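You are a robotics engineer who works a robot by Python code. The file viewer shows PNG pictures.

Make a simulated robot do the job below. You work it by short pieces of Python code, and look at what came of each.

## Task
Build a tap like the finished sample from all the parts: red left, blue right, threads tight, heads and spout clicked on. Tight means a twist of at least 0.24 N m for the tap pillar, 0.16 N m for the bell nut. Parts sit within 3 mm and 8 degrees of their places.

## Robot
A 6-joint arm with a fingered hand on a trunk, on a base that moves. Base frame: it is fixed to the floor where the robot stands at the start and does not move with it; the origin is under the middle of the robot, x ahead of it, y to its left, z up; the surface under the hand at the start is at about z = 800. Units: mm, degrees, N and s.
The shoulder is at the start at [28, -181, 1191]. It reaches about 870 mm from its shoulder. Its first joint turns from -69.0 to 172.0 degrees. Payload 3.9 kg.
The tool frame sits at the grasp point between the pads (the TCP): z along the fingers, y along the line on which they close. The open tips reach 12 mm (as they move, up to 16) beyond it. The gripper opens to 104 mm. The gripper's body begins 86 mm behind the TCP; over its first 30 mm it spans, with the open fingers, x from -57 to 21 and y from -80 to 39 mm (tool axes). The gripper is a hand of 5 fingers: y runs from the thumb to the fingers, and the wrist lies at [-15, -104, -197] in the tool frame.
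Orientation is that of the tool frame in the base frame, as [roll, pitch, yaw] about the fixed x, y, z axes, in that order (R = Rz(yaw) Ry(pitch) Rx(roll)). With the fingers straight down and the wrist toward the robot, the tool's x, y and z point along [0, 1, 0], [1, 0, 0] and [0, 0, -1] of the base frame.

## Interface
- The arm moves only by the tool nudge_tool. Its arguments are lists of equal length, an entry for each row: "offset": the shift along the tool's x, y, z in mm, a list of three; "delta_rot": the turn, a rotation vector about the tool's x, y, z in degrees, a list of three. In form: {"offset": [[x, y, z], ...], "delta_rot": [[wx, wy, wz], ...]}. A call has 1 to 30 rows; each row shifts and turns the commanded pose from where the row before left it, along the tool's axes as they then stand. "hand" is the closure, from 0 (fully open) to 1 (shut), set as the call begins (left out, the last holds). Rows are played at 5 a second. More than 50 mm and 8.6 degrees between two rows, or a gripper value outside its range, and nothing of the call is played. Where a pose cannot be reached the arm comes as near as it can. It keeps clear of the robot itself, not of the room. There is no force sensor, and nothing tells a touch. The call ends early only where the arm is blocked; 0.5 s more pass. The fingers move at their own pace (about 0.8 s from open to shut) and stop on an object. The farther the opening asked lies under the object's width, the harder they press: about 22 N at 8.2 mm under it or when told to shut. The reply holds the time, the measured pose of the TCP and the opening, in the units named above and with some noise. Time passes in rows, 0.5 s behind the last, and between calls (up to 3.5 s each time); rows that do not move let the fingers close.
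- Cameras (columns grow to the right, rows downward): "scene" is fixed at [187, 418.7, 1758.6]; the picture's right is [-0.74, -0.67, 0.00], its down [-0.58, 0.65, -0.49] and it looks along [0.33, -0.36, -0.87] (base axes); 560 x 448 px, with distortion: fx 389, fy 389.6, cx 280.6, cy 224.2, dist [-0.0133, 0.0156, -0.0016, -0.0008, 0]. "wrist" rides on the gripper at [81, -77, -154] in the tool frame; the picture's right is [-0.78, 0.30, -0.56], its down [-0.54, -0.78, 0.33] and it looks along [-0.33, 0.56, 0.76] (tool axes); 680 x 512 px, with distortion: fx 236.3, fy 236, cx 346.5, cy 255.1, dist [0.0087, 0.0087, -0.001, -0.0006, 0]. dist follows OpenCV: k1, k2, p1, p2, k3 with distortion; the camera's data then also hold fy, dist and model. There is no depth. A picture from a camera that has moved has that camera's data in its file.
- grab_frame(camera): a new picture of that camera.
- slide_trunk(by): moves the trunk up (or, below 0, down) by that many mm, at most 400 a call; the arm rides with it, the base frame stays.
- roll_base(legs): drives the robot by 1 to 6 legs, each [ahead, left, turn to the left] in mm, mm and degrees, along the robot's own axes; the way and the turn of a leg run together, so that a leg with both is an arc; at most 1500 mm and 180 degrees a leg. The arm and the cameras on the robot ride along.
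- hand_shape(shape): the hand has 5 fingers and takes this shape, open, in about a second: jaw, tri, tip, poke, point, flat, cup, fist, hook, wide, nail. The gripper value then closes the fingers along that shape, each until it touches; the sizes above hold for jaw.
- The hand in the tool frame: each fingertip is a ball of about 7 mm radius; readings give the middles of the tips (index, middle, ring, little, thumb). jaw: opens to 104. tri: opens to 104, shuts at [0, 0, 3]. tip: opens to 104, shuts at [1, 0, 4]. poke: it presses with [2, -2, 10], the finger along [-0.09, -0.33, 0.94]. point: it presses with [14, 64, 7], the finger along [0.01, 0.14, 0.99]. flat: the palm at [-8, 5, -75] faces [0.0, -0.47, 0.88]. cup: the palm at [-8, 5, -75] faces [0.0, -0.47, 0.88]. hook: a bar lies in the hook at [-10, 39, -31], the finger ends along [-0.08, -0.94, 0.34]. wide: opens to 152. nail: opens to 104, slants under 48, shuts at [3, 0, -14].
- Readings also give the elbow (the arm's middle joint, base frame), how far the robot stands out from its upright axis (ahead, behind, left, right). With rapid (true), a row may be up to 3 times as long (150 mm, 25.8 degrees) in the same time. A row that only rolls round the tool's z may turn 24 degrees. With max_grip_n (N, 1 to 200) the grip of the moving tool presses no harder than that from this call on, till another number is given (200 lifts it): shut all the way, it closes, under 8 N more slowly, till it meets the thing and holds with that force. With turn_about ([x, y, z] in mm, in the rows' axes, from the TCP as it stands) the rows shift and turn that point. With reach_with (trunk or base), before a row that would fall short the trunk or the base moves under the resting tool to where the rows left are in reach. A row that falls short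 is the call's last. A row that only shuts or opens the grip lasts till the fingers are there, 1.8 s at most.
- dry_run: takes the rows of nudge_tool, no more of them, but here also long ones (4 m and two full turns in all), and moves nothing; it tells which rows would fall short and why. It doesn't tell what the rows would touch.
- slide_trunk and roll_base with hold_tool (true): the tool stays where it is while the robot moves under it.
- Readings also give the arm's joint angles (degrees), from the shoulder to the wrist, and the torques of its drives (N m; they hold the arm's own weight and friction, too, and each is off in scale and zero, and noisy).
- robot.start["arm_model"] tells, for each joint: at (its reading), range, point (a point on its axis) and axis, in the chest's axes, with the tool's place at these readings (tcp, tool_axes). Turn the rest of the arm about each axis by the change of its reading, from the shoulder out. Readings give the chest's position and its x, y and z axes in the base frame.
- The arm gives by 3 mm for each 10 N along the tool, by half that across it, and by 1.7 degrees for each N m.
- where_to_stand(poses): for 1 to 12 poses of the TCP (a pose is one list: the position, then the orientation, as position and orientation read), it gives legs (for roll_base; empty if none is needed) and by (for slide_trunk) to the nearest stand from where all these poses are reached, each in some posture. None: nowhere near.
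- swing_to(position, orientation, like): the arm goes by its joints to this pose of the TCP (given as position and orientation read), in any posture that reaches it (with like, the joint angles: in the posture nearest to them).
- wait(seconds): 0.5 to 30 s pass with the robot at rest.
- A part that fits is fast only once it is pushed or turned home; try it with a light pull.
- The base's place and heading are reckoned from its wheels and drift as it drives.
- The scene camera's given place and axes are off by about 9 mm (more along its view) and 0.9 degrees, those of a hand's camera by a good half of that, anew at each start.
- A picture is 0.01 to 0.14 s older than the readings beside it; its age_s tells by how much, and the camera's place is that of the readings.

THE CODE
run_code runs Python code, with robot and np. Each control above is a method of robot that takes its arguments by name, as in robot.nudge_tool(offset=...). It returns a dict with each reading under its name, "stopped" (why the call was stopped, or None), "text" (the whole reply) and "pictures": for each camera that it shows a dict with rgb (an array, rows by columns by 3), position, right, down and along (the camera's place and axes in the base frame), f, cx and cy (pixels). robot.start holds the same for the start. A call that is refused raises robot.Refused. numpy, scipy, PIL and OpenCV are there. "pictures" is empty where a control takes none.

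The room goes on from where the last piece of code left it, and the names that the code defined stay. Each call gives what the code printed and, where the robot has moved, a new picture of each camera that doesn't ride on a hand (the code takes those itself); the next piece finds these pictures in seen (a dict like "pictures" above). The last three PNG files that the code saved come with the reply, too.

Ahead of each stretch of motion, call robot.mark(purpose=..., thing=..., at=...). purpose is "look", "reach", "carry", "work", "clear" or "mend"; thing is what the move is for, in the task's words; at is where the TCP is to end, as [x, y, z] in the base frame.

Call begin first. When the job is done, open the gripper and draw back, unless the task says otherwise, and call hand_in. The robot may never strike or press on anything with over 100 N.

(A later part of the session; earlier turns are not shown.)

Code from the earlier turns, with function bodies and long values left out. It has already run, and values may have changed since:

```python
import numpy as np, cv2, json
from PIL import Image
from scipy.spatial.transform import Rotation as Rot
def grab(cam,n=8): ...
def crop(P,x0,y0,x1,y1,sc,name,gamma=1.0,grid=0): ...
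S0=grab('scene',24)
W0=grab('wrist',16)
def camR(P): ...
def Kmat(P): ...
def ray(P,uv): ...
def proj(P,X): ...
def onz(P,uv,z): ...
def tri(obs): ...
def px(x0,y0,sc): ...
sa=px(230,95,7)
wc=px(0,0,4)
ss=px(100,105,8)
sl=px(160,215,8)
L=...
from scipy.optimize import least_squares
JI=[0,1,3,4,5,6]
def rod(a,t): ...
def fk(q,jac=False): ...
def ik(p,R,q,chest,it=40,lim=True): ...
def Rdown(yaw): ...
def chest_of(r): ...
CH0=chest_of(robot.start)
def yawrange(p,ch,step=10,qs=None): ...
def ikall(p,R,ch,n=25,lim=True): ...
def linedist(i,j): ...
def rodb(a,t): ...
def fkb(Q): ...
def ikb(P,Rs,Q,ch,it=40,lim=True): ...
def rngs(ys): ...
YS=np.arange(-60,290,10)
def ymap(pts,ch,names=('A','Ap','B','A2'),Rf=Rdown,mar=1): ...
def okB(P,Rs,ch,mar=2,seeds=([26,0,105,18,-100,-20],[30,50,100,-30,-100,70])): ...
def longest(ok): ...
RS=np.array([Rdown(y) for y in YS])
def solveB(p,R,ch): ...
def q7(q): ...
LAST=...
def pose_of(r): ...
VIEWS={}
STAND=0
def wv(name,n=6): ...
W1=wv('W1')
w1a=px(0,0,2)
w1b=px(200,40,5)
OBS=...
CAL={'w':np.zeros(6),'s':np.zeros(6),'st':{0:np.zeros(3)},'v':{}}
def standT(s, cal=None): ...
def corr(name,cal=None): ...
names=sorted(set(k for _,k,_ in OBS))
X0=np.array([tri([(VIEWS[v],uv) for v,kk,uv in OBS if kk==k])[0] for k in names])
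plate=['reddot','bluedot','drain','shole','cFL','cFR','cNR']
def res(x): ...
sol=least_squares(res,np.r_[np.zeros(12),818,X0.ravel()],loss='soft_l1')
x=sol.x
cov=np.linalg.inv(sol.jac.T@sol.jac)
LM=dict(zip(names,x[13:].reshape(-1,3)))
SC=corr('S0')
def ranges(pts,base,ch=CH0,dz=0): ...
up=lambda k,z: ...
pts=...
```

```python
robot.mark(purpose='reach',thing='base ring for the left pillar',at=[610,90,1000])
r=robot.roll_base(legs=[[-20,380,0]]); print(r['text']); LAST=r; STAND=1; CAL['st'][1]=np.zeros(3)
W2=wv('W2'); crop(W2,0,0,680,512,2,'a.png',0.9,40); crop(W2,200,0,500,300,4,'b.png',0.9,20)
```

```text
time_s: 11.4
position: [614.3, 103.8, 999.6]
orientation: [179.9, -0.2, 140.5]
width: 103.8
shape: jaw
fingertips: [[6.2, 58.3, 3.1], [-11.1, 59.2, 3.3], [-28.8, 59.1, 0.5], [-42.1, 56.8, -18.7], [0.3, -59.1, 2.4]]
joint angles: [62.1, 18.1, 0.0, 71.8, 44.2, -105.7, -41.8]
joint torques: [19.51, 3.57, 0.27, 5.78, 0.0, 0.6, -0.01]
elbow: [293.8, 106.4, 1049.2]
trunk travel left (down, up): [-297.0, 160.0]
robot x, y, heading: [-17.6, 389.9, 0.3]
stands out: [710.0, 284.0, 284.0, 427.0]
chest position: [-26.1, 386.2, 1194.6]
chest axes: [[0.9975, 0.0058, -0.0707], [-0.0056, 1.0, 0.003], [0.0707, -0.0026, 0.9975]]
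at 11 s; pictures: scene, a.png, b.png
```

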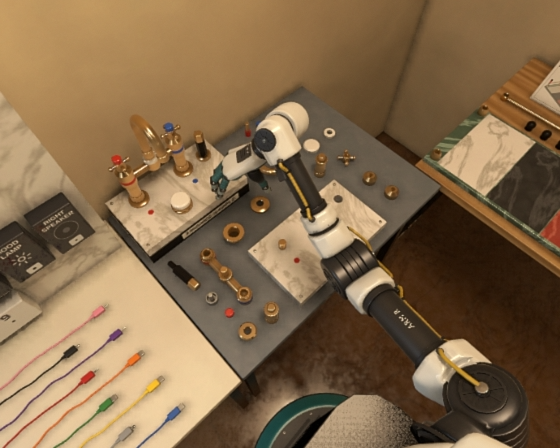

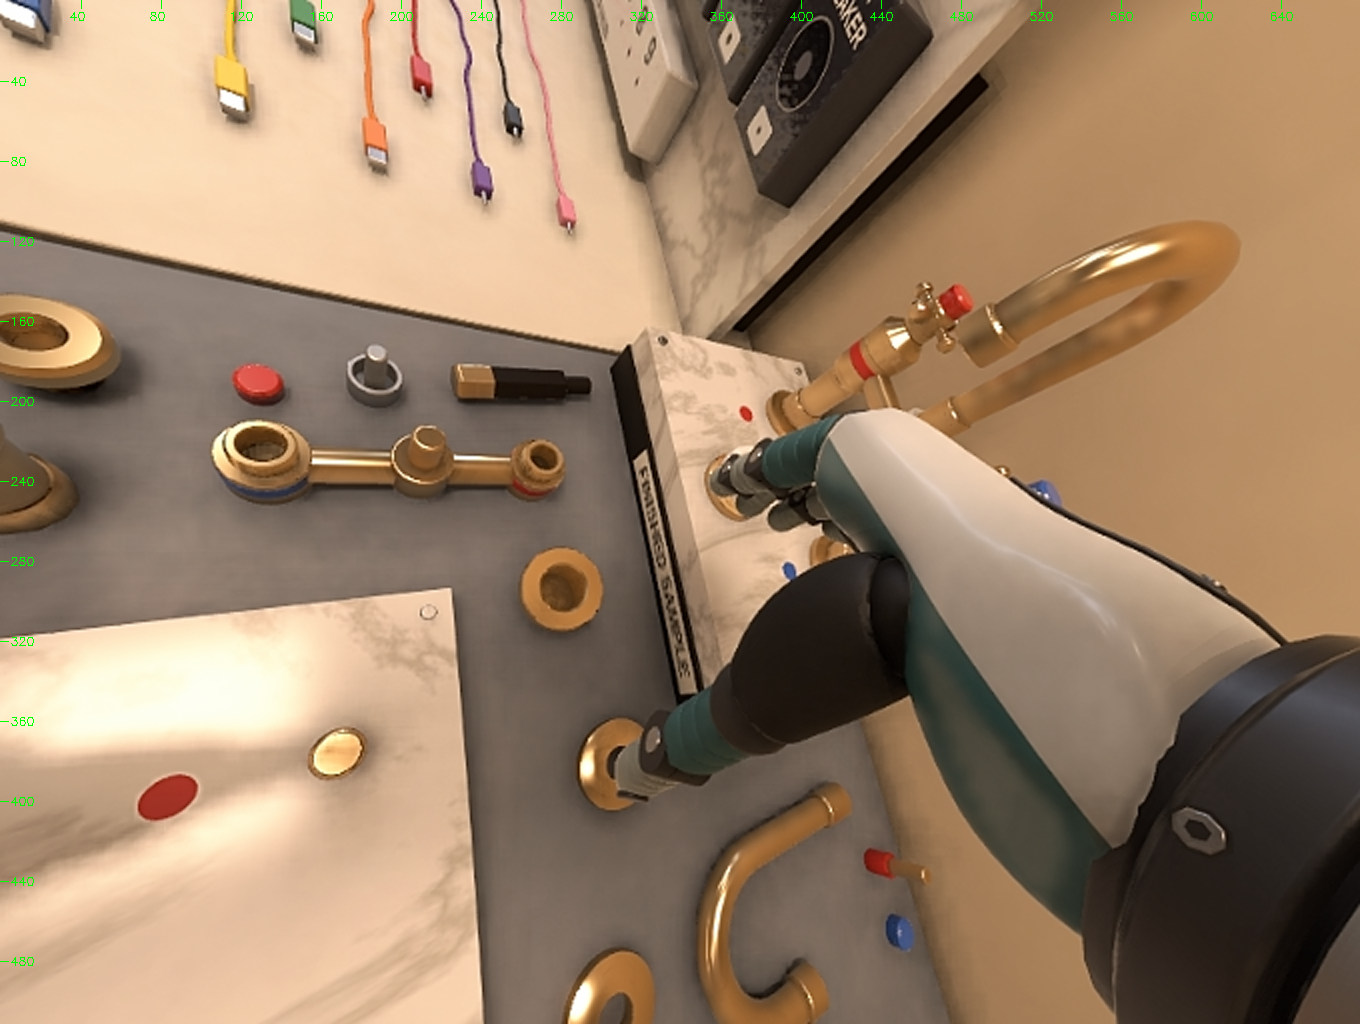

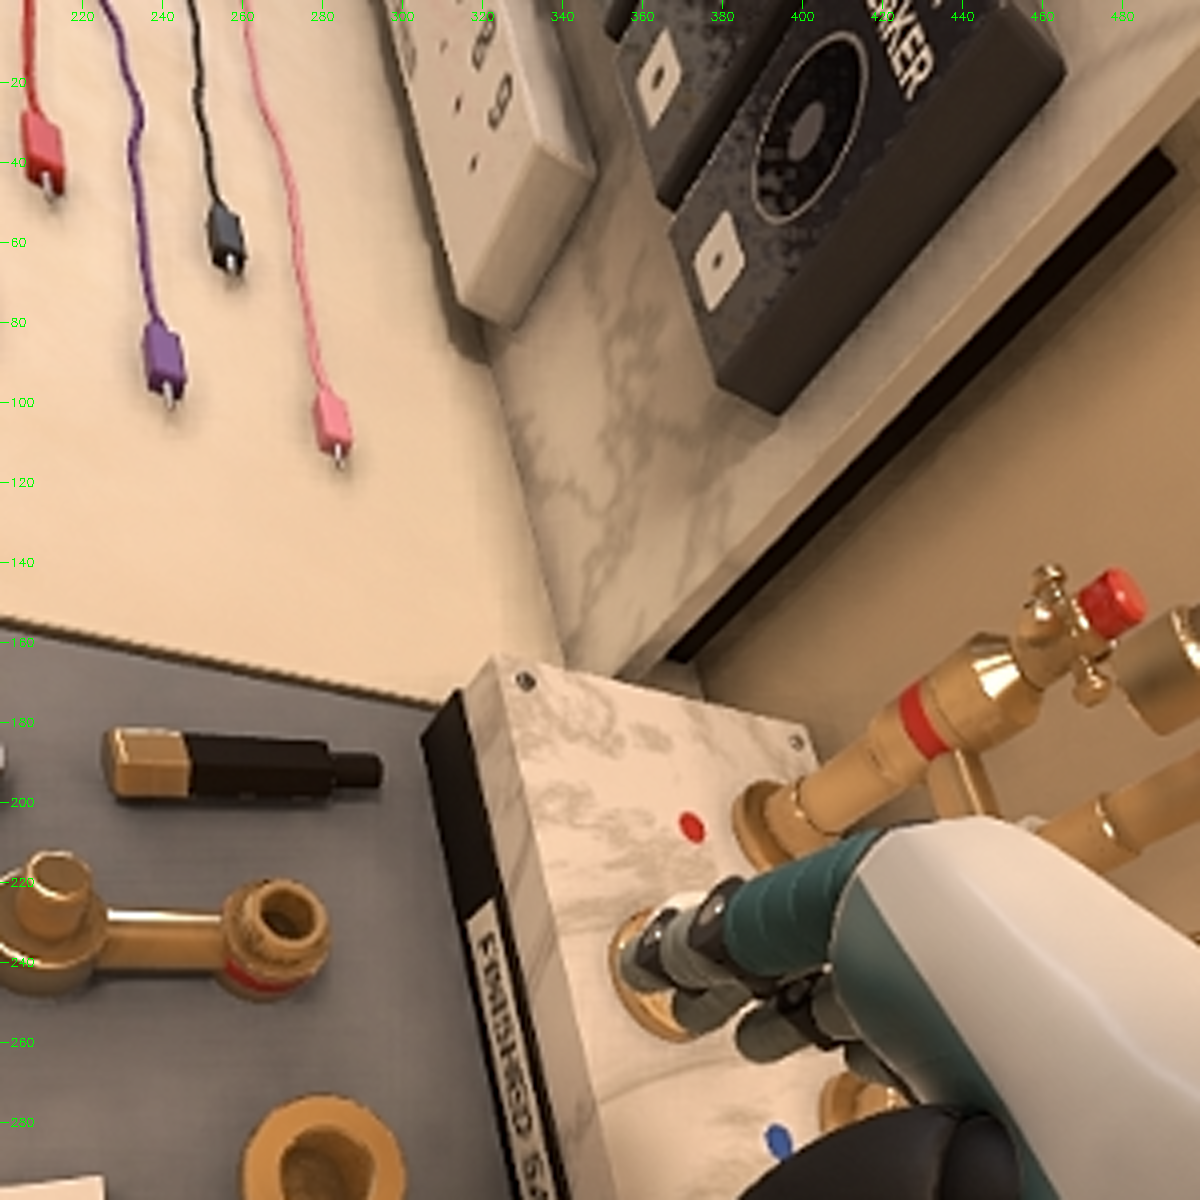

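```python
from scipy.ndimage import map_coordinates, gaussian_filter1d
def samp(P,uv):
    im=P['rgb']; return np.stack([map_coordinates(im[:,:,c],[uv[...,1],uv[...,0]],order=3 if False else 1,mode='nearest') for c in range(3)],-1)
def edges(P,pts,nrm,srch,pol=0,wts=None,prior=0.0):
    t=np.arange(-srch-1,srch+1.01,0.25); uv=pts[:,None,:]+t[None,:,None]*nrm[:,None,:]
    v=samp(P,uv); g=gaussian_filter1d(v,2.0,axis=1,order=1,mode='nearest')*4
    m=np.linalg.norm(g,axis=2) if pol==0 else np.maximum(0,pol*(g@(np.array(wts) if wts is not None else np.ones(3)/1.73)))
    ms=m*np.exp(-prior*(t/srch)**2); ms[:,:4]=0; ms[:,-4:]=0
    i=np.clip(ms.argmax(1),1,len(t)-2); k=np.arange(len(pts))
    a,b,c=m[k,i-1],m[k,i],m[k,i+1]; den=a-2*b+c; d=np.where(den<-1e-6,0.5*(a-c)/np.where(den<-1e-6,den,-1),0)
    tt=t[i]+np.clip(d,-1,1)*0.25; ok=(b>=a)&(b>=c)
    ins=(pts[:,0]>3)&(pts[:,1]>3)&(pts[:,0]<P['rgb'].shape[1]-4)&(pts[:,1]<P['rgb'].shape[0]-4)
    return pts+tt[:,None]*nrm,b*ok*ins
def circ(c,r,n=48,a0=0,a1=360,R=None):
    a=np.radians(np.linspace(a0,a1,n,endpoint=(a1-a0<360))); d=np.c_[np.cos(a),np.sin(a),0*a]*r
    return np.array(c,float)+(d if R is None else d@R.T)
HANDMASK=None
def fitcircle(P,c,r,srch=3,pol=0,wts=None,arc=(0,360),fixr=False,thr=6,it=3,n=60,mask=True):
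    c=np.array(c,float)
    for k in range(it):
        X=circ(c,r,n,*arc); uv=proj(P,X); uo=proj(P,c+(X-c)*1.01); tg=proj(P,c+(X-c)@rod(np.array([0,0,1.]),0.01).T)-uv
        nr=np.c_[tg[:,1],-tg[:,0]]; nr/=np.linalg.norm(nr,axis=1)[:,None]; nr*=np.sign(((uo-uv)*nr).sum(1))[:,None]
        e,s=edges(P,uv,nr,srch if k==0 else max(1.25,srch/2/k),pol,wts); ok=s>thr
        if mask and P['stand']>=0 and HANDMASK is not None:
            ok&=HANDMASK[np.clip(uv[:,1].astype(int),0,511),np.clip(uv[:,0].astype(int),0,679)]==0
        if ok.sum()<8: return None
        E=onz(P,e[ok],c[2])[:,:2]; sc=(np.abs(((uo-uv)*nr).sum(1))/(0.01*r))[ok]
        f=lambda x:(np.linalg.norm(E-x[:2],axis=1)-(r if fixr else x[2]))*sc
        so=least_squares(f,[c[0],c[1],r],loss='cauchy',f_scale=0.25)
        c[:2]=so.x[:2]; r=r if fixr else so.x[2]; rr=f(so.x)
    return dict(c=c,r=r,rms=np.median(np.abs(rr))*1.48,n=int((np.abs(rr)<0.5).sum())/n,uv=proj(P,c),e=e[ok])
def overlay(P,center,half,sc,curves=(),pts=(),name='a.png',gamma=0.9):
    u=proj(P,center) if len(center)==3 else np.array(center); H,Wd=P['rgb'].shape[:2]
    x0=int(np.clip(u[0]-half,0,Wd-2*half));y0=int(np.clip(u[1]-half,0,H-2*half))
    im=crop(P,x0,y0,x0+2*half,y0+2*half,sc,None,gamma,10 if half<=60 else 20)
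    cols=[(0,255,0),(0,255,255),(255,0,255),(0,100,255),(255,255,0),(255,0,0)]
    for i,cv in enumerate(curves):
        q=(proj(P,cv)-[x0,y0]+0.5)*sc-0.5
        for a in q: cv2.circle(im,tuple(np.round(a*8).astype(int).tolist()),9,cols[i%6],-1,cv2.LINE_AA,3)
    for a in pts:
        a=(np.array(a)-[x0,y0]+0.5)*sc-0.5; cv2.drawMarker(im,tuple(np.round(a).astype(int).tolist()),(255,0,0),0,9,1)
    if name: Image.fromarray(im).save(name)
    return im
def top(P,c,half,z=None,ppm=8,curves=(),name=None,gamma=0.9):
    # view of plane z from above: up = +x, left = +y
    z=c[2] if z is None else z; n=int(2*half*ppm); g=(np.arange(n)+.5)/ppm-half
    Xg,Yg=np.meshgrid(c[0]-g,c[1]-g,indexing='ij'); uv=proj(P,np.c_[Xg.ravel(),Yg.ravel(),np.full(n*n,z)]).reshape(n,n,2).astype(np.float32)
    im=cv2.remap(P['rgb'].astype(np.float32),uv[...,0],uv[...,1],cv2.INTER_CUBIC)
    im=np.ascontiguousarray(((np.clip(im,0,255)/255)**gamma*255).astype(np.uint8))
    for v in range(int(np.ceil((c[0]-half)/10))*10,int(c[0]+half)+1,10):
        Y=int((c[0]+half-v)*ppm); cv2.line(im,(0,Y),(8,Y),(0,255,0),1); cv2.putText(im,str(v),(10,Y+4),0,0.4,(0,255,0),1)
    for v in range(int(np.ceil((c[1]-half)/10))*10,int(c[1]+half)+1,10):
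        X=int((c[1]+half-v)*ppm); cv2.line(im,(X,0),(X,8),(0,255,0),1); cv2.putText(im,str(v),(X-12,20),0,0.4,(0,255,0),1)
    cols=[(0,255,0),(0,255,255),(255,0,255),(0,100,255),(255,255,0),(255,0,0)]
    for i,cv in enumerate(curves):
        for a in onz(P,proj(P,cv),z): cv2.circle(im,(int(((c[1]+half-a[1])*ppm-.5)*8),int(((c[0]+half-a[0])*ppm-.5)*8)),9,cols[i%6],-1,cv2.LINE_AA,3)
    if name: Image.fromarray(im).save(name)
    return im
def tile(ims,name,cols=None):
    cols=cols or len(ims); h=max(i.shape[0] for i in ims); w=max(i.shape[1] for i in ims); rows=(len(ims)+cols-1)//cols
    o=np.zeros((rows*h,cols*w,3),np.uint8)
    for k,i in enumerate(ims): o[k//cols*h:k//cols*h+i.shape[0],k%cols*w:k%cols*w+i.shape[1]]=i
    Image.fromarray(o).save(name)
w2a=px(0,0,2); w2b=px(200,0,4)
for k,uv in {'reddot':w2a(167,797),'cFL':w2a(452,588),'sFL':w2a(428,611),'studL':w2a(336,752),'flange':w2a(562,589),'smp_blue':w2b(778,1141),'bluecap':w2a(903,932),'redstem':w2a(924,876)}.items(): OBS.append(('W2',k,uv))
for k,obs in {'smp_red':[('S0',ss(407,857)),('W2',w2b(692,827))],'smp_sNL':[('S0',ss(384,1117)),('W2',w2b(525,681))],'smp_sFL':[('S0',ss(93,787)),('W2',w2b(797,742))],'redcap':[('S0',sl(557,778)),('W2',w2a(257,379))],'smp_sFR':[('W0',wc(1149,268)),('W1',w1b(882,577))]}.items():
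    OBS+=[(v,k,uv) for v,uv in obs]; LM[k]=tri([(corr(v),uv) for v,uv in obs])[0]
OBS=[(v,k,uv,0.5) for v,k,uv in OBS]
PLANES={'plate':['reddot','bluedot','drain','shole','cFL','cFR','cNR'],'scr':['sFL','sFR','sNR','sNL'],'studs':['studL','studR'],'smp':['smp_red','smp_blue','smp_cNR'],'smps':['smp_sNR','smp_sNL','smp_sFL','smp_sFR']}
from scipy.sparse import lil_matrix
def BA(verbose=True,pn=(0.35,0.06),extra=None):
    vs=sorted(set(o[0] for o in OBS)); wvs=[v for v in vs if VIEWS[v]['stand']>=0]; sts=[s for s in sorted(CAL['st']) if s>0]
    cnt={}
    for o in OBS: cnt[o[1]]=cnt.get(o[1],0)+1
    inpl=sum(PLANES.values(),[]); nm=sorted(k for k in cnt if cnt[k]>1 or k in inpl)
    ix={k:i for i,k in enumerate(nm)}
    byv={v:[o for o in OBS if o[0]==v and o[1] in ix] for v in vs}
    byv={v:(np.array([ix[o[1]] for o in b],int),np.array([o[2] for o in b]),np.array([o[3] for o in b])) for v,b in byv.items() if b}
    n1=12+3*len(sts); n2=n1+6*len(wvs)
    def unpack(x):
        return {'w':x[:6],'s':x[6:12],'st':{0:np.zeros(3),**{s:x[12+3*i:15+3*i] for i,s in enumerate(sts)}},'v':{v:x[n1+6*i:n1+6*i+6] for i,v in enumerate(wvs)}},x[n2:].reshape(-1,3)
    def res(x):
        cal,X=unpack(x); r=[]
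        for v,(i,uv,sg) in byv.items():
            e=((proj(corr(v,cal),X[i])-uv)/sg[:,None]).ravel(); r.append(np.sign(e)*np.sqrt(2*4*(np.sqrt(1+e*e/4)-1)))
        r+=[x[:3]/4,x[3:6]/0.4,x[6:9]/9,x[9:12]/0.7,(x[12:n1].reshape(-1,3)/[15,15,1.5]).ravel(),(x[n1:n2].reshape(-1,6)/([pn[0]]*3+[pn[1]]*3)).ravel()]
        for pl in PLANES.values():
            z=np.array([X[ix[k],2] for k in pl if k in ix]); r.append((z-z.mean())/0.1)
        if extra: r.append(extra(cal,X,ix))
        return np.concatenate(r)
    x0=np.r_[CAL['w'],CAL['s'],np.ravel([CAL['st'][s] for s in sts]),np.ravel([CAL['v'].get(v,np.zeros(6)) for v in wvs]),np.ravel([LM[k] for k in nm])]
    so=least_squares(res,x0,method='lm'); cal,X=unpack(so.x); CAL['w']=cal['w'];CAL['s']=cal['s'];CAL['st'].update(cal['st']);CAL['v'].update(cal['v']); LM.update(dict(zip(nm,X)))
    sd=np.sqrt(np.diag(np.linalg.pinv(so.jac.T@so.jac)))
    if verbose:
        print('w',cal['w'],sd[:6]);print('s',cal['s'],sd[6:12]);print('st',{s:cal['st'][s] for s in sts[-3:]},'cost',round(2*so.cost,1),len(so.fun)-len(x0))
        for k in ('reddot','studL','studR','drain','shole'): print(k,LM[k],sd[n2+3*ix[k]:n2+3*ix[k]+3])
        print('spacing',np.linalg.norm(LM['studL']-LM['studR']))
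    return so
so=BA()
RAD={'reddot':7,'bluedot':7,'drain':20,'shole':13,'studL':10,'studR':10,'sFL':3.5,'sFR':3.5,'sNR':3.5,'smp_red':7,'smp_blue':7}
for v in ('S0','W0','W1','W2'):
    P=corr(v)
    for k,r_ in RAD.items():
        if not any(o[0]==v and o[1]==k for o in OBS): continue
        f=fitcircle(P,LM[k],r_,srch=2)
        if f: print(v,k,f['c'],round(f['r'],2),round(f['rms'],2),round(f['n'],2),f['uv']-[o[2] for o in OBS if o[0]==v and o[1]==k][0])
```

```text
w [-1.34 -3.02  3.6  -0.01 -0.03  0.1 ] [2.56 2.7  3.04 0.19 0.18 0.24]
s [ -5.18 -13.96  -6.52   0.16  -0.04  -0.44] [4.93 4.62 6.2  0.23 0.25 0.29]
st {1: array([ -0.24, -12.45,  -0.15])} cost 30.7 106
reddot [446.28  77.1  835.61] [1.33 1.31 4.88]
studL [500.69  73.71 862.16] [1.14 1.19 4.77]
studR [490.51 -74.97 862.15] [1.14 1.18 4.77]
drain [400.26   5.71 835.6 ] [1.49 1.34 4.88]
shole [ 484.92 -147.8   835.61] [1.34 1.48 4.88]
spacing 149.03073586867532
S0 reddot [446.22  77.27 835.61] 7.25 0.08 1.0 [-0.01  0.05]
S0 bluedot [435.77 -71.83 835.61] 7.11 0.07 1.0 [-0.01  0.04]
S0 drain [401.14   5.75 835.6 ] 19.87 0.12 1.0 [-0.03 -0.1 ]
S0 shole [ 485.16 -147.19  835.61] 12.83 0.09 1.0 [-0.11  0.17]
S0 studL [500.23  74.71 862.16] 10.73 0.2 0.75 [-0.22  0.25]
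S0 studR [489.83 -74.6  862.15] 10.23 0.12 0.67 [0.11 0.16]
S0 sFL [547.21 132.28 836.06] 4.03 0.2 0.72 [-0.37 -0.16]
S0 sFR [ 524.71 -179.06  836.06] 5.26 0.15 1.0 [-0.09  0.09]
S0 sNR [ 352.79 -167.92  836.06] 3.82 0.11 0.98 [-0.   -0.14]
S0 smp_red [817.09 250.71 876.2 ] 7.32 0.09 1.0 [-0.04 -0.04]
S0 smp_blue [806.37 101.95 876.2 ] 7.15 0.07 1.0 [0.03 0.02]
W0 reddot [445.99  76.88 835.61] 7.82 0.11 1.0 [0.14 0.11]
W0 bluedot [435.92 -71.89 835.61] 7.8 0.11 1.0 [0.01 0.17]
W0 drain [401.02   5.1  835.6 ] 20.25 0.11 1.0 [ 1.27 -0.28]
W0 shole [ 485.43 -147.97  835.61] 13.27 0.14 1.0 [0.09 0.03]
W0 studL [500.53  74.1  862.16] 9.67 0.32 0.65 [-0.81 -0.  ]
W0 studR [491.07 -75.42 862.15] 9.84 0.21 0.85 [ 0.74 -0.08]
W0 sFL [546.32 131.79 836.06] 4.7 0.23 0.98 [-0.15  0.22]
W0 sFR [ 525.01 -179.72  836.06] 4.8 0.14 1.0 [-0.12 -0.02]
W0 sNR [ 352.27 -167.85  836.06] 3.11 0.11 1.0 [0.09 0.03]
W0 smp_blue [806.59 102.14 876.2 ] 7.73 0.13 1.0 [0.1  0.01]
W1 reddot [446.47  76.83 835.61] 7.79 0.09 1.0 [0.26 0.46]
W1 bluedot [436.04 -71.74 835.61] 7.85 0.12 1.0 [0.54 0.1 ]
W1 shole [ 485.4  -147.86  835.61] 13.36 0.09 1.0 [0.8  0.07]
W1 studL [500.45  74.02 862.16] 8.32 0.23 0.8 [-0.69 -0.1 ]
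W1 studR [490.53 -76.88 862.15] 10.39 0.69 0.43 [0.15 1.42]
W1 sFL [546.56 131.59 836.06] 4.8 0.15 0.75 [0.16 0.2 ]
W1 sFR [ 524.88 -178.92  836.06] 3.44 0.2 1.0 [-0.27 -0.29]
W1 smp_blue [807.15 102.79 876.2 ] 7.61 0.16 1.0 [0.15 0.13]
W2 reddot [446.65  76.97 835.61] 7.88 0.11 1.0 [ 0.57 -0.2 ]
W2 studL [499.7   73.31 862.16] 9.28 0.34 0.62 [-0.95  0.95]
W2 sFL [546.96 131.99 836.06] 3.2 0.12 0.78 [0.03 0.3 ]
W2 smp_red [816.93 250.89 876.2 ] 7.72 0.11 1.0 [-0.02  0.03]
W2 smp_blue [807.02 102.43 876.2 ] 7.53 0.12 0.92 [0.22 0.06]
at 11 s; pictures: none, as the robot has not moved
```

```python
def auto_obs(v,keys=None,srch=2,minn=0.75,verbose=False):
    global OBS
    P=corr(v); out=[]
    for k in (keys or GOOD):
        if k not in LM: continue
        u=proj(P,LM[k]); 
        if not(8<u[0]<P['rgb'].shape[1]-8 and 8<u[1]<P['rgb'].shape[0]-8) or (LM[k]-P['position'])@P['along']<50: continue
        f=fitcircle(P,LM[k],RAD[k],srch=srch)
        if f and f['n']>=minn and abs(f['r']-RAD[k])<(0.7 if P['stand']>=0 else 1.0) and f['rms']<0.22:
            OBS=[o for o in OBS if not(o[0]==v and o[1]==k)]+[(v,k,f['uv'],0.12 if RAD[k]>6 else 0.25)]; out.append(k)
            if verbose: print(v,k,f['c']-LM[k],round(f['r'],2),round(f['rms'],2),f['n'])
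    return out
RAD.update(reddot=7.8,bluedot=7.8,drain=20.25,shole=13.3,smp_red=7.7,smp_blue=7.7,sFL=4.75,sFR=4.75,sNR=4.75)
GOOD=['reddot','bluedot','drain','shole','smp_red','smp_blue','sFL','sFR','sNR']
OBS=[(v,k,uv,(1.0 if k.startswith('stud') else s)) for v,k,uv,s in OBS]
for v in ('S0','W0','W1','W2'): print(auto_obs(v))
so=BA()
def toolpose(v):
    # world pose of the tool for a view (from the readings)
    P=VIEWS[v]; Rs,ts=standT(P['stand']); return Rs@P['tcp']+ts,Rs@P['R']
def ball(P,c,r,n=40):
    d=c-P['position'];d/=np.linalg.norm(d);a=np.cross(d,[0,0,1.]);a/=np.linalg.norm(a);return circ(c,r,n,R=np.stack([a,np.cross(d,a),d],1))
def tipcurves(v):
    P=corr(v);p,R=toolpose(v);return [ball(P,p+R@np.array(t),7) for t in VIEWS[v]['read']['fingertips']]
P=corr('W1');tc=tipcurves('W1')
tile([overlay(P,tc[1].mean(0),35,10,tc,name=None,gamma=0.7),overlay(P,tc[4].mean(0),35,10,tc,name=None,gamma=0.7)],'a.png')
for v in ('W0','W1','W2'):
    P=VIEWS[v];print(P['R'].T@(P['position']-P['tcp']))
```

```text
['reddot', 'bluedot', 'drain', 'shole', 'smp_red', 'smp_blue', 'sFR', 'sNR']
['reddot', 'bluedot', 'drain', 'shole', 'smp_blue', 'sFR']
['reddot', 'bluedot', 'shole', 'smp_blue', 'sFL']
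['reddot', 'smp_red', 'smp_blue']
w [-1.23 -2.18  3.47  0.   -0.06  0.14] [2.48 2.55 2.99 0.18 0.15 0.23]
s [ -5.13 -13.21  -7.6    0.19  -0.02  -0.43] [3.95 3.81 5.87 0.18 0.2  0.27]
st {1: array([ -0.97, -11.74,  -0.24])} cost 35.3 106
reddot [445.75  77.13 834.85] [1.11 1.18 4.75]
studL [500.11  73.66 861.68] [1.05 1.22 4.73]
studR [490.04 -75.26 861.68] [1.13 1.38 4.73]
drain [400.6    5.21 834.85] [1.22 1.19 4.76]
shole [ 484.9  -148.2   834.85] [1.17 1.35 4.76]
spacing 149.2637601886319
[  81.17  -78.64 -154.79]
[  79.89  -77.88 -154.93]
[  80.54  -77.34 -154.16]
at 11 s; pictures: a.png
```

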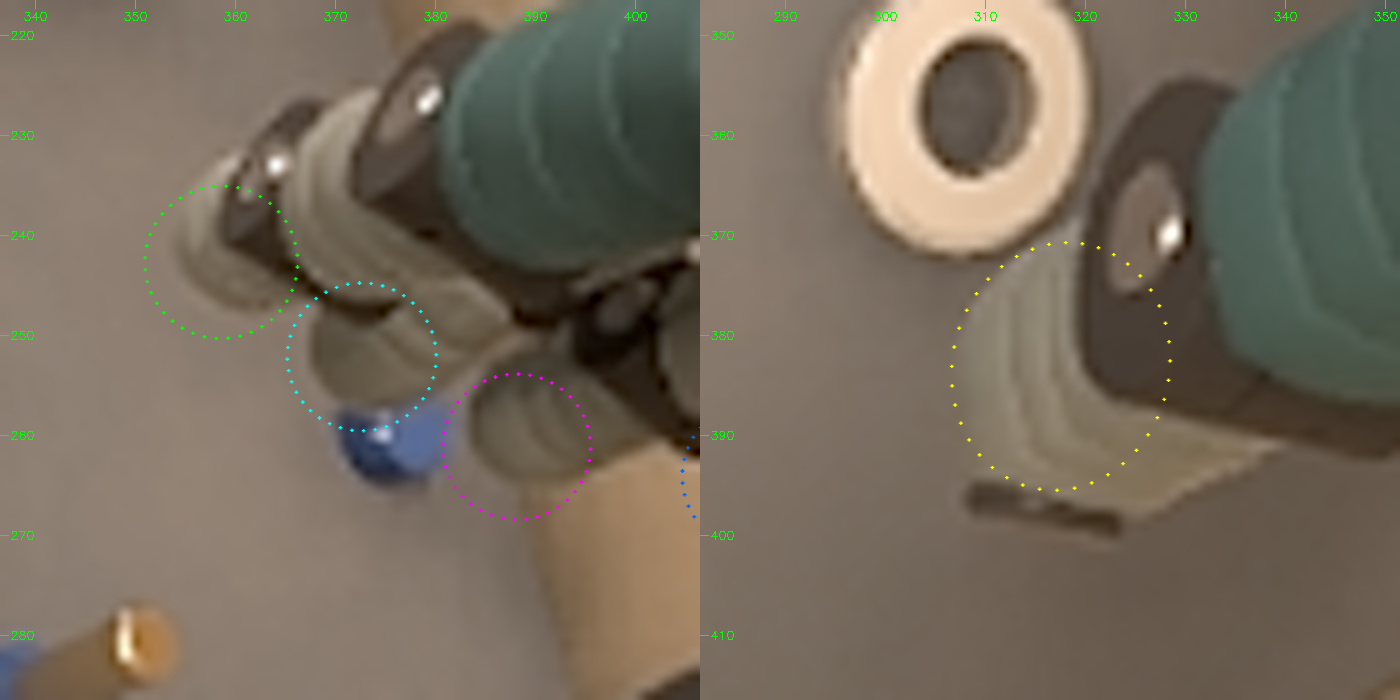

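```python
C={v:corr(v) for v in VIEWS}
tile([overlay(C['W1'],LM['ros2'],26,12,name=None),overlay(C['W1'],LM['ros1'],26,12,name=None),overlay(C['W0'],LM['ros1'],26,12,name=None),overlay(C['W2'],(395,205),26,12,name=None)],'a.png',2)
crop(W2,370,130,510,230,10,'b.png',0.8,10)
crop(W1,280,0,430,160,8,'c.png',0.8,10)
for k in LM: print(k,LM[k])
```

```text
bell1 [ 466.18 -282.91  832.54]
bell2 [ 388.5  -286.72  828.52]
bluecap [ 864.38 -214.76  817.04]
bluedot [435.39 -71.99 834.9 ]
bluestem [ 748.57 -255.82  860.81]
cFL [560.51 143.88 834.86]
cFR [ 536.73 -193.68  834.86]
cNR [ 337.7  -180.23  834.86]
drain [400.6    5.21 834.85]
flange [627.24 129.65 836.66]
head1 [ 564.94 -293.41  835.45]
pil1 [ 595.41 -200.2   889.73]
plug [ 680.46 -262.81  815.18]
reddot [445.75  77.13 834.85]
redstem [ 862.21 -160.58  860.87]
ros1 [648.4    6.4  818.07]
ros2 [ 611.97 -117.61  818.19]
sFL [546.26 132.13 835.36]
sFR [ 524.59 -179.92  835.36]
sNR [ 351.81 -168.12  835.37]
shole [ 484.9  -148.2   834.85]
smp_blue [806.48 101.94 875.97]
smp_cNR [709.1   -6.89 875.95]
smp_sNR [722.74   5.95 876.5 ]
studL [500.11  73.66 861.68]
studR [490.04 -75.26 861.68]
pil2 [398.86 224.36 892.  ]
holder [415.89 291.33 830.  ]
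redcap [481.77 290.71 816.84]
strainer [541.71 293.31 825.  ]
brR [626.69 225.75 860.  ]
brB [480.74 236.04 860.  ]
brC [557.65 227.63 870.  ]
sprayA [695.14 302.69 822.  ]
sprayB [591.17 299.55 822.  ]
head2 [ 808.74 -307.54  840.  ]
ring [ 672.01 -339.84  820.  ]
spA [840.32 -97.89 822.  ]
spB [ 759.2  -188.34  822.  ]
spC [ 679.92 -124.7   822.  ]
smp_red [816.94 250.7  875.94]
smp_sNL [744.36 317.19 876.5 ]
smp_sFL [917.4  305.58 876.5 ]
smp_sFR [895.81  -5.6  876.5 ]
at 11 s; pictures: a.png, b.png, c.png
```

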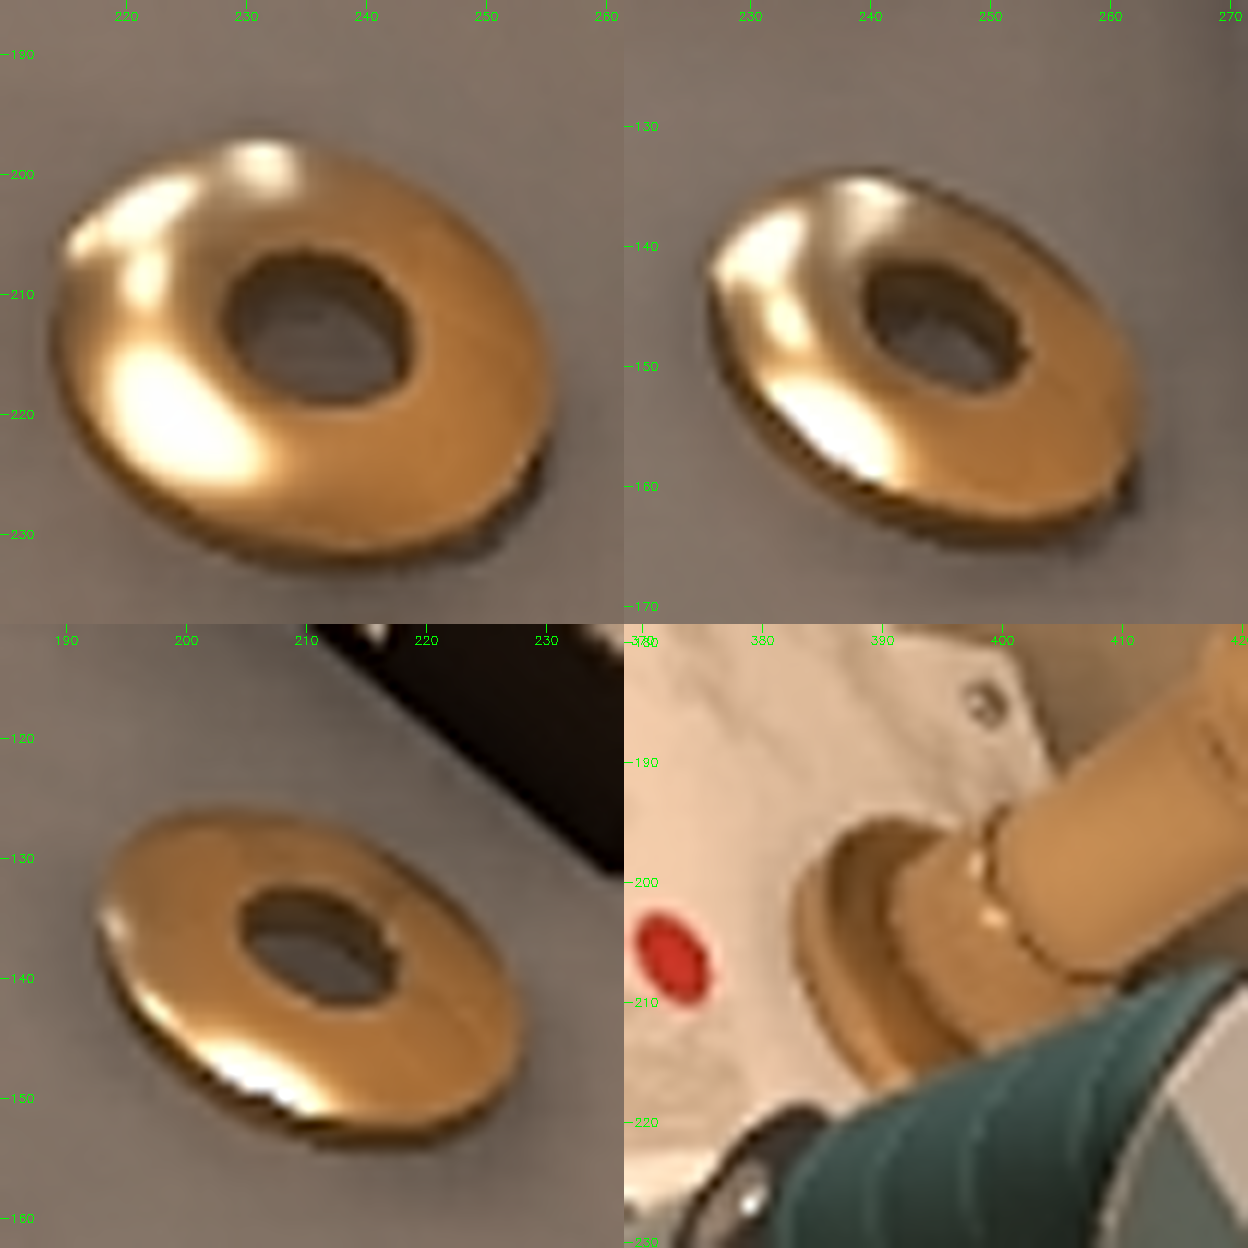

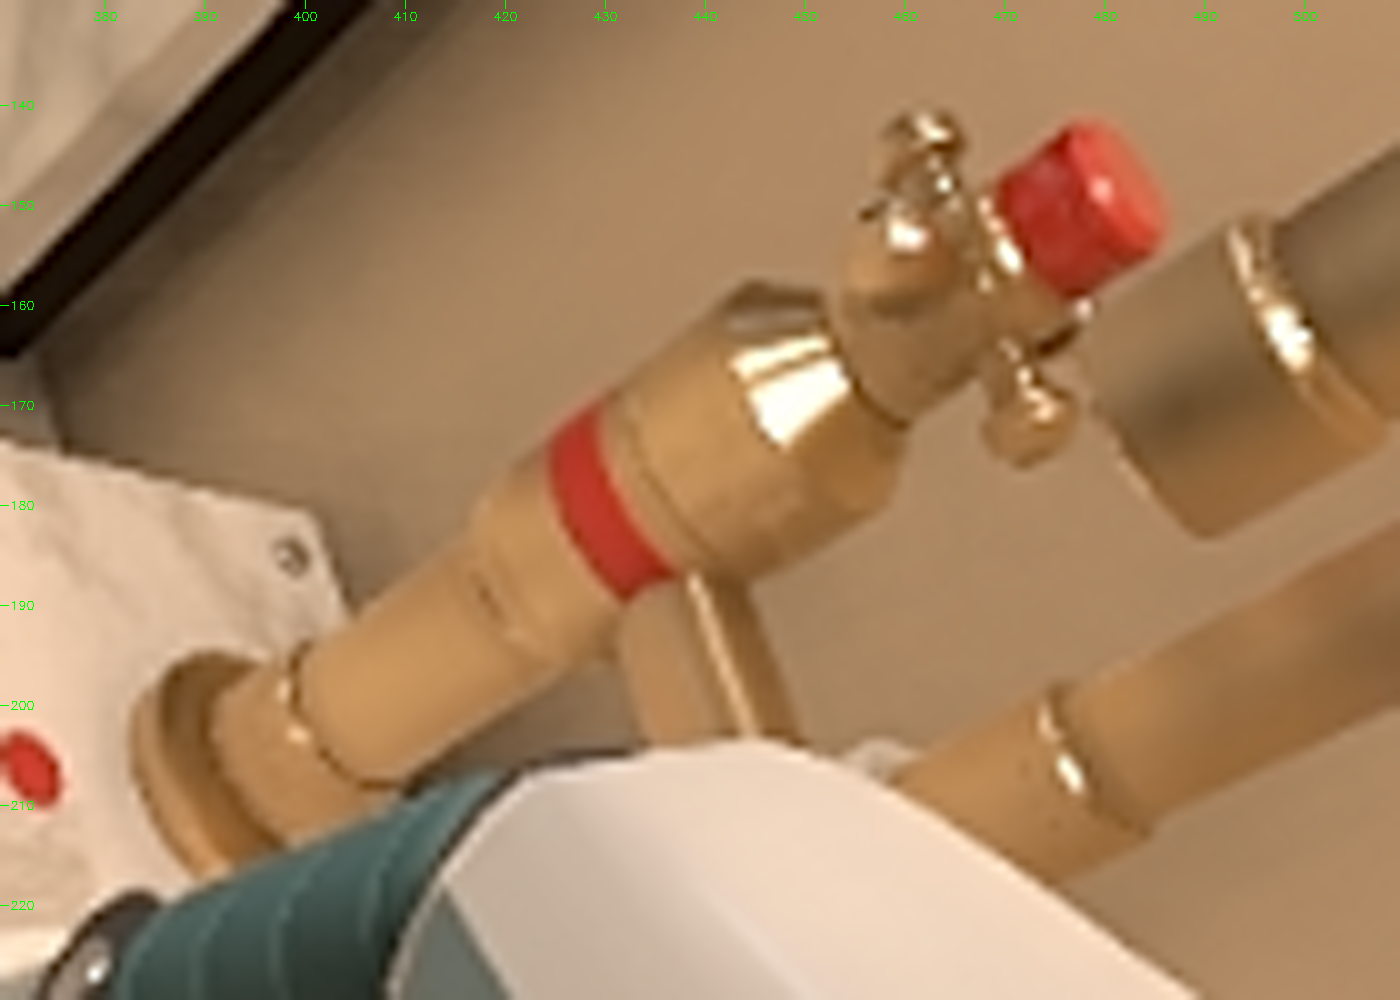

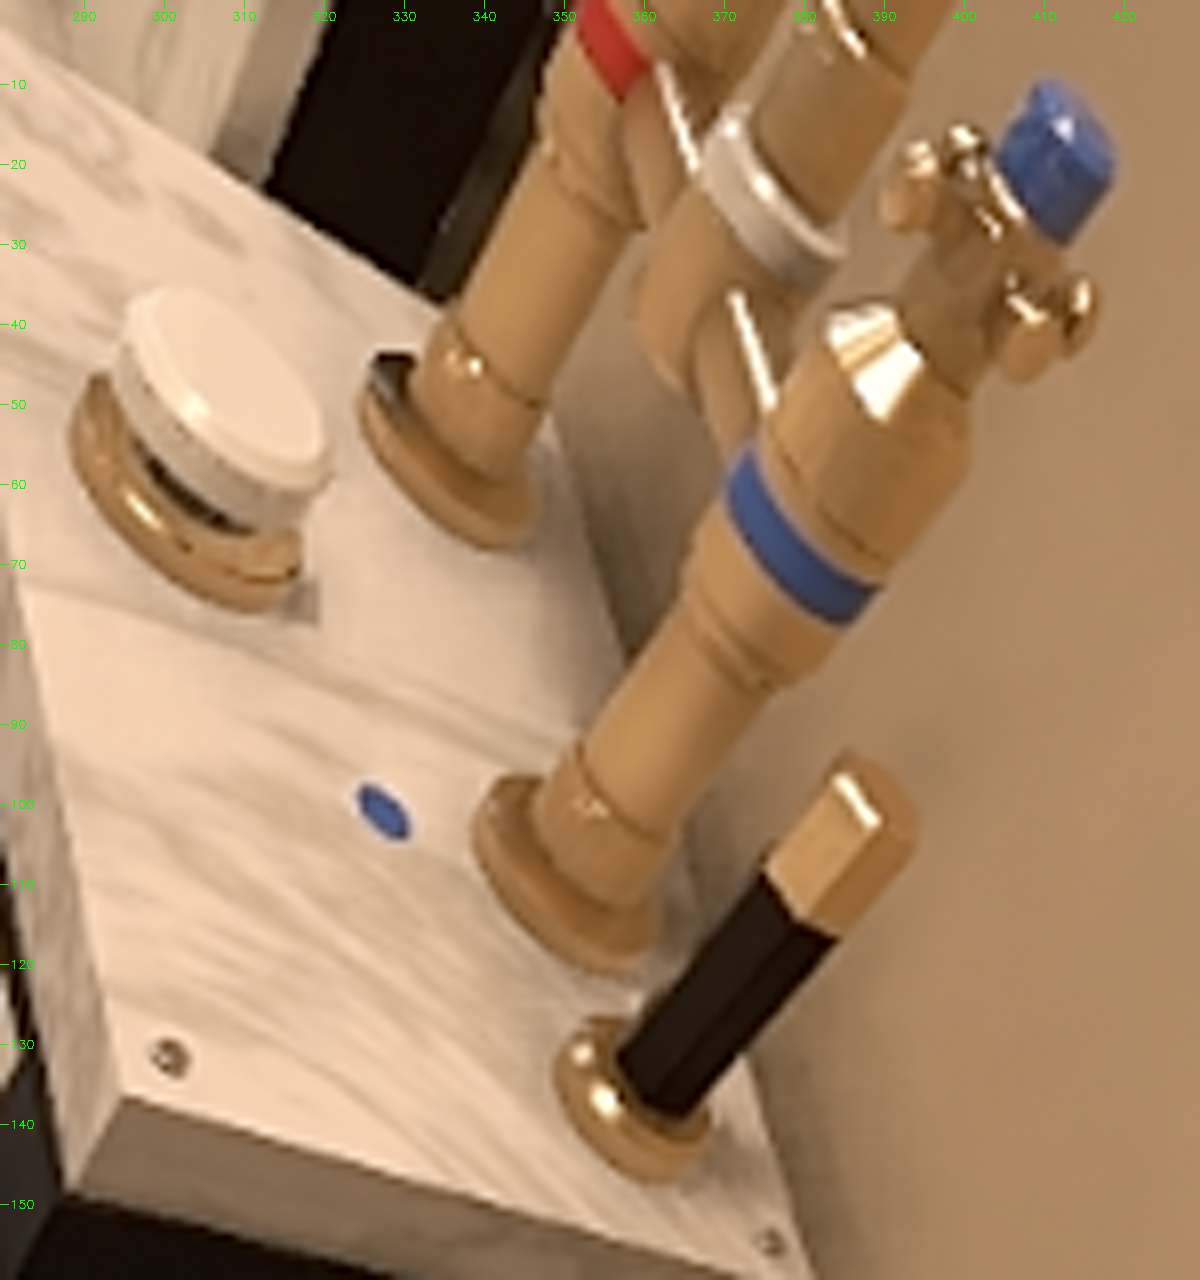

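```python
from scipy.spatial.transform import Slerp
def W2R(p,R):
    Rs,ts=standT(STAND); return Rs.T@(np.array(p,float)-ts),Rs.T@R
def R2W(p,R):
    Rs,ts=standT(STAND); return Rs@np.array(p,float)+ts,Rs@R
CMD=list(pose_of(LAST)); HIST=[]
def cmdw(): return R2W(*CMD)
def meas(): return R2W(*pose_of(LAST))
def yaw_of(R): return np.degrees(np.arctan2(R[1,0],R[0,0]))
def mkrows(wps,start=None):
    # wps: (p_world, R or yaw, mm per row, deg per row)
    p,R=start or (CMD[0].copy(),CMD[1].copy()); off=[];rot=[];poses=[]
    for w in wps:
        if w[0] is None:
            for i in range(w[1]): off.append([0,0,0]);rot.append([0,0,0]);poses.append((p,R))
            continue
        Rw=Rdown(w[1]) if np.isscalar(w[1]) else w[1]; p1,R1=W2R(w[0],Rw); v=w[2] if len(w)>2 else 30; a=w[3] if len(w)>3 else 8
        rv=Rot.from_matrix(R.T@R1).as_rotvec(); n=max(1,int(np.ceil(max(np.linalg.norm(p1-p)/v,np.degrees(np.linalg.norm(rv))/a)-1e-6)))
        pa,Ra=p,R
        for i in range(1,n+1):
            pn=pa+(p1-pa)*i/n; Rn=Ra@Rot.from_rotvec(rv*i/n).as_matrix()
            off.append((R.T@(pn-p)).tolist()); rot.append(np.degrees(Rot.from_matrix(R.T@Rn).as_rotvec()).tolist()); p,R=pn,Rn; poses.append((p,R))
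    return off,rot,poses
def qnow(): return np.array(LAST['joint angles'])[JI]
def check(poses,q=None,ch=None,verbose=True):
    q=qnow() if q is None else q; ch=ch or chest_of(LAST); Q=[];bad=[]
    for i,(p,R) in enumerate(poses):
        q,e=ik(p,R,q,ch); Q.append(q)
        if e>1: bad.append((i,round(e,1)))
    Q=np.array(Q)
    if verbose: print('model q min',Q.min(0).round(),'max',Q.max(0).round(),'bad',bad)
    return Q,bad
def show(r):
    p,R=meas(); pc,Rc=cmdw()
    print('t',r['time_s'],'pos',p,'yaw %.1f'%yaw_of(R),'dev',p-pc,'rdev',np.degrees(Rot.from_matrix(R@Rc.T).as_rotvec()),'w',r['width'],'stop',r['stopped'])
    print('   q',r['joint angles'],'tau',r['joint torques'])
def go(wps,hand=None,grip=None,dry=False,tips=False,force=False,**kw):
    global LAST,CMD
    off,rot,poses=mkrows(wps)
    if dry:
        check(poses); print(len(off),'rows;',robot.dry_run(offset=off[:30],delta_rot=rot[:30])['text'].split('\n')[0]); return
    k=0
    while k<len(off):
        n=len(off)-k; n=n if n<=30 else int(np.ceil(n/np.ceil(n/30)))
        o,d=off[k:k+n],rot[k:k+n]
        if not force:
            t=robot.dry_run(offset=o,delta_rot=d)['text']
            if 'would fall short' in t: raise RuntimeError(t)
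        a=dict(kw)
        if k==0 and hand is not None:a['hand']=float(hand)
        if k==0 and grip is not None:a['max_grip_n']=grip
        r=robot.nudge_tool(offset=o,delta_rot=d,**a); LAST=r; CMD=[poses[k+n-1][0].copy(),poses[k+n-1][1].copy()]
        HIST.append((cmdw(),meas(),{a:b for a,b in r.items() if a!='pictures'}))
        if r['stopped']:
            print(r['text']); CMD=list(pose_of(r)); raise RuntimeError('stopped')
        k+=n
    show(r)
    if tips: print('   tips',r['fingertips'])
    return r
def shape(s):
    global LAST
    LAST=robot.hand_shape(shape=s); print(LAST['shape'],LAST['width'],LAST['fingertips'],LAST['stopped'])
print('table',tri([(C['W0'],wc(947,526)),(C['W1'],w1b(402,618))]))
go([((632,50,960),90),((648,6,915),40)],dry=True)
robot.mark(purpose='reach',thing='base ring for the left pillar',at=[648,18,820])
shape('tri')
r=go([((630,50,955),90)],hand=0.25,tips=True); print(r['text'])
W3=wv('W3'); crop(W3,0,0,680,512,2,'a.png',0.9,40)
```

```text
table (array([706.39,  -9.75, 810.45]), [array([0. , 0.2]), array([ 0.1, -0.2])])
model q min [  51.    8.   58.  -21. -102.  -37.] max [ 60.  18.  80.  42. -83.  43.] bad []
14 rows; every row is in reach
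tri 101.8 [[8.4, 57.7, 3.0], [-8.7, 58.9, 4.3], [-25.3, -8.5, -51.4], [-37.1, -7.8, -55.4], [0.3, -59.1, 2.4]] None
t 14.4 pos [630.29  50.21 954.6 ] yaw 89.8 dev [ 0.29  0.21 -0.4 ] rdev [ 0.2  -0.2  -0.24] w 78.9 stop None
   q [50.9, 14.2, 0.0, 80.4, 13.8, -90.3, -2.1] tau [18.01, 3.47, 0.32, 6.3, -0.65, 0.83, -0.03]
   tips [[8.3, 46.1, 4.9], [-8.0, 45.8, 3.8], [-24.8, -7.0, -54.8], [-36.9, -7.9, -62.2], [0.4, -46.8, 3.8]]
time_s: 14.4
position: [631.0, 62.5, 954.6]
orientation: [179.8, -0.2, 90.0]
width: 78.9
shape: tri
fingertips: [[8.3, 46.1, 4.9], [-8.0, 45.8, 3.8], [-24.8, -7.0, -54.8], [-36.9, -7.9, -62.2], [0.4, -46.8, 3.8]]
joint angles: [50.9, 14.2, 0.0, 80.4, 13.8, -90.3, -2.1]
joint torques: [18.01, 3.47, 0.32, 6.3, -0.65, 0.83, -0.03]
elbow: [267.3, 126.3, 995.8]
joints allow a turn about the tool's z of: [100.0, -60.0]
trunk travel left (down, up): [-297.0, 160.0]
robot x, y, heading: [-17.6, 389.8, 0.3]
stands out: [719.0, 284.0, 284.0, 395.0]
chest position: [-26.4, 386.4, 1194.6]
chest axes: [[0.9975, 0.0058, -0.0705], [-0.0056, 1.0, 0.0027], [0.0705, -0.0023, 0.9975]]
at 14 s; pictures: scene, a.png
```

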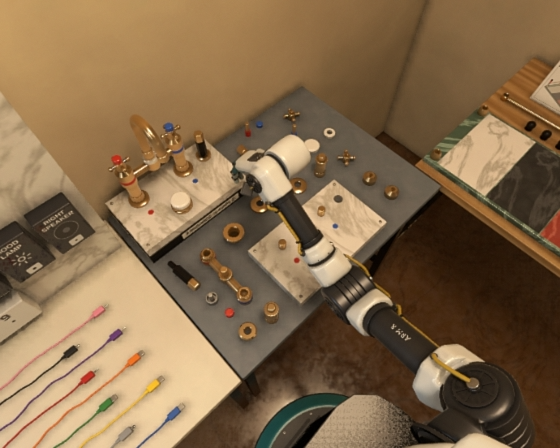

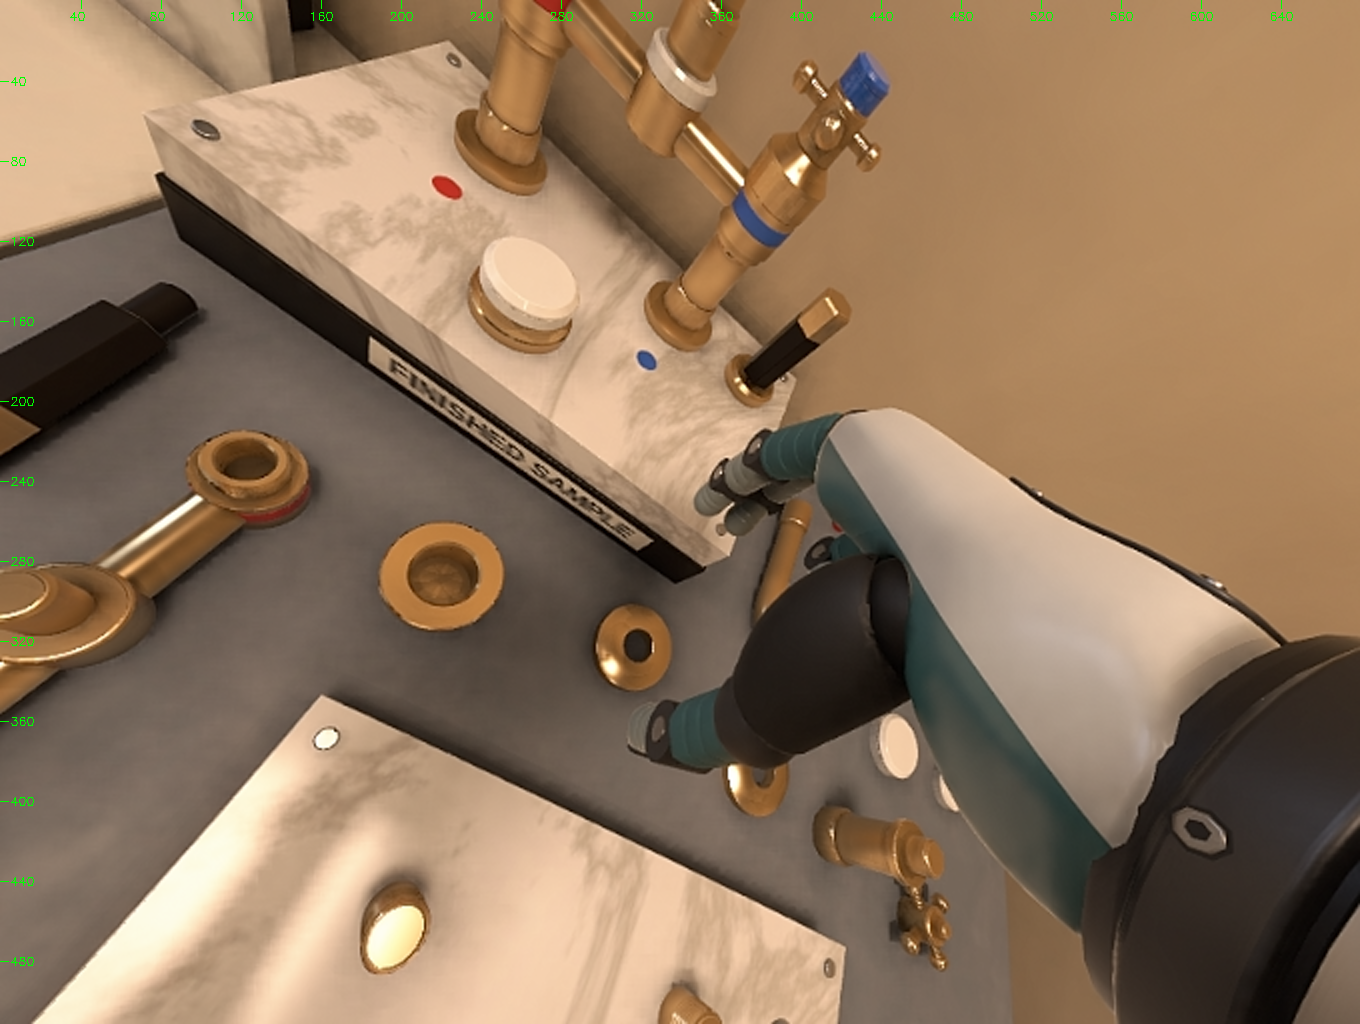

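```python
r=go([((645,14,910),48),((648,6.4,862),40)],tips=True)
W4=wv('W4'); crop(W4,0,0,680,512,2,'a.png',0.9,40)
```

```text
t 16.5 pos [649.1    4.63 863.1 ] yaw 39.9 dev [ 1.1  -1.77  1.1 ] rdev [-0.09 -0.21 -0.14] w 78.9 stop None
   q [52.3, 7.3, 0.0, 54.8, -21.6, -76.7, 45.9] tau [18.83, 2.31, 0.25, 6.78, -1.28, 0.48, -0.07]
   tips [[8.3, 46.1, 4.9], [-8.0, 45.8, 3.8], [-24.8, -7.0, -54.8], [-36.9, -7.9, -62.2], [0.4, -46.8, 3.8]]
at 17 s; pictures: scene, a.png
```

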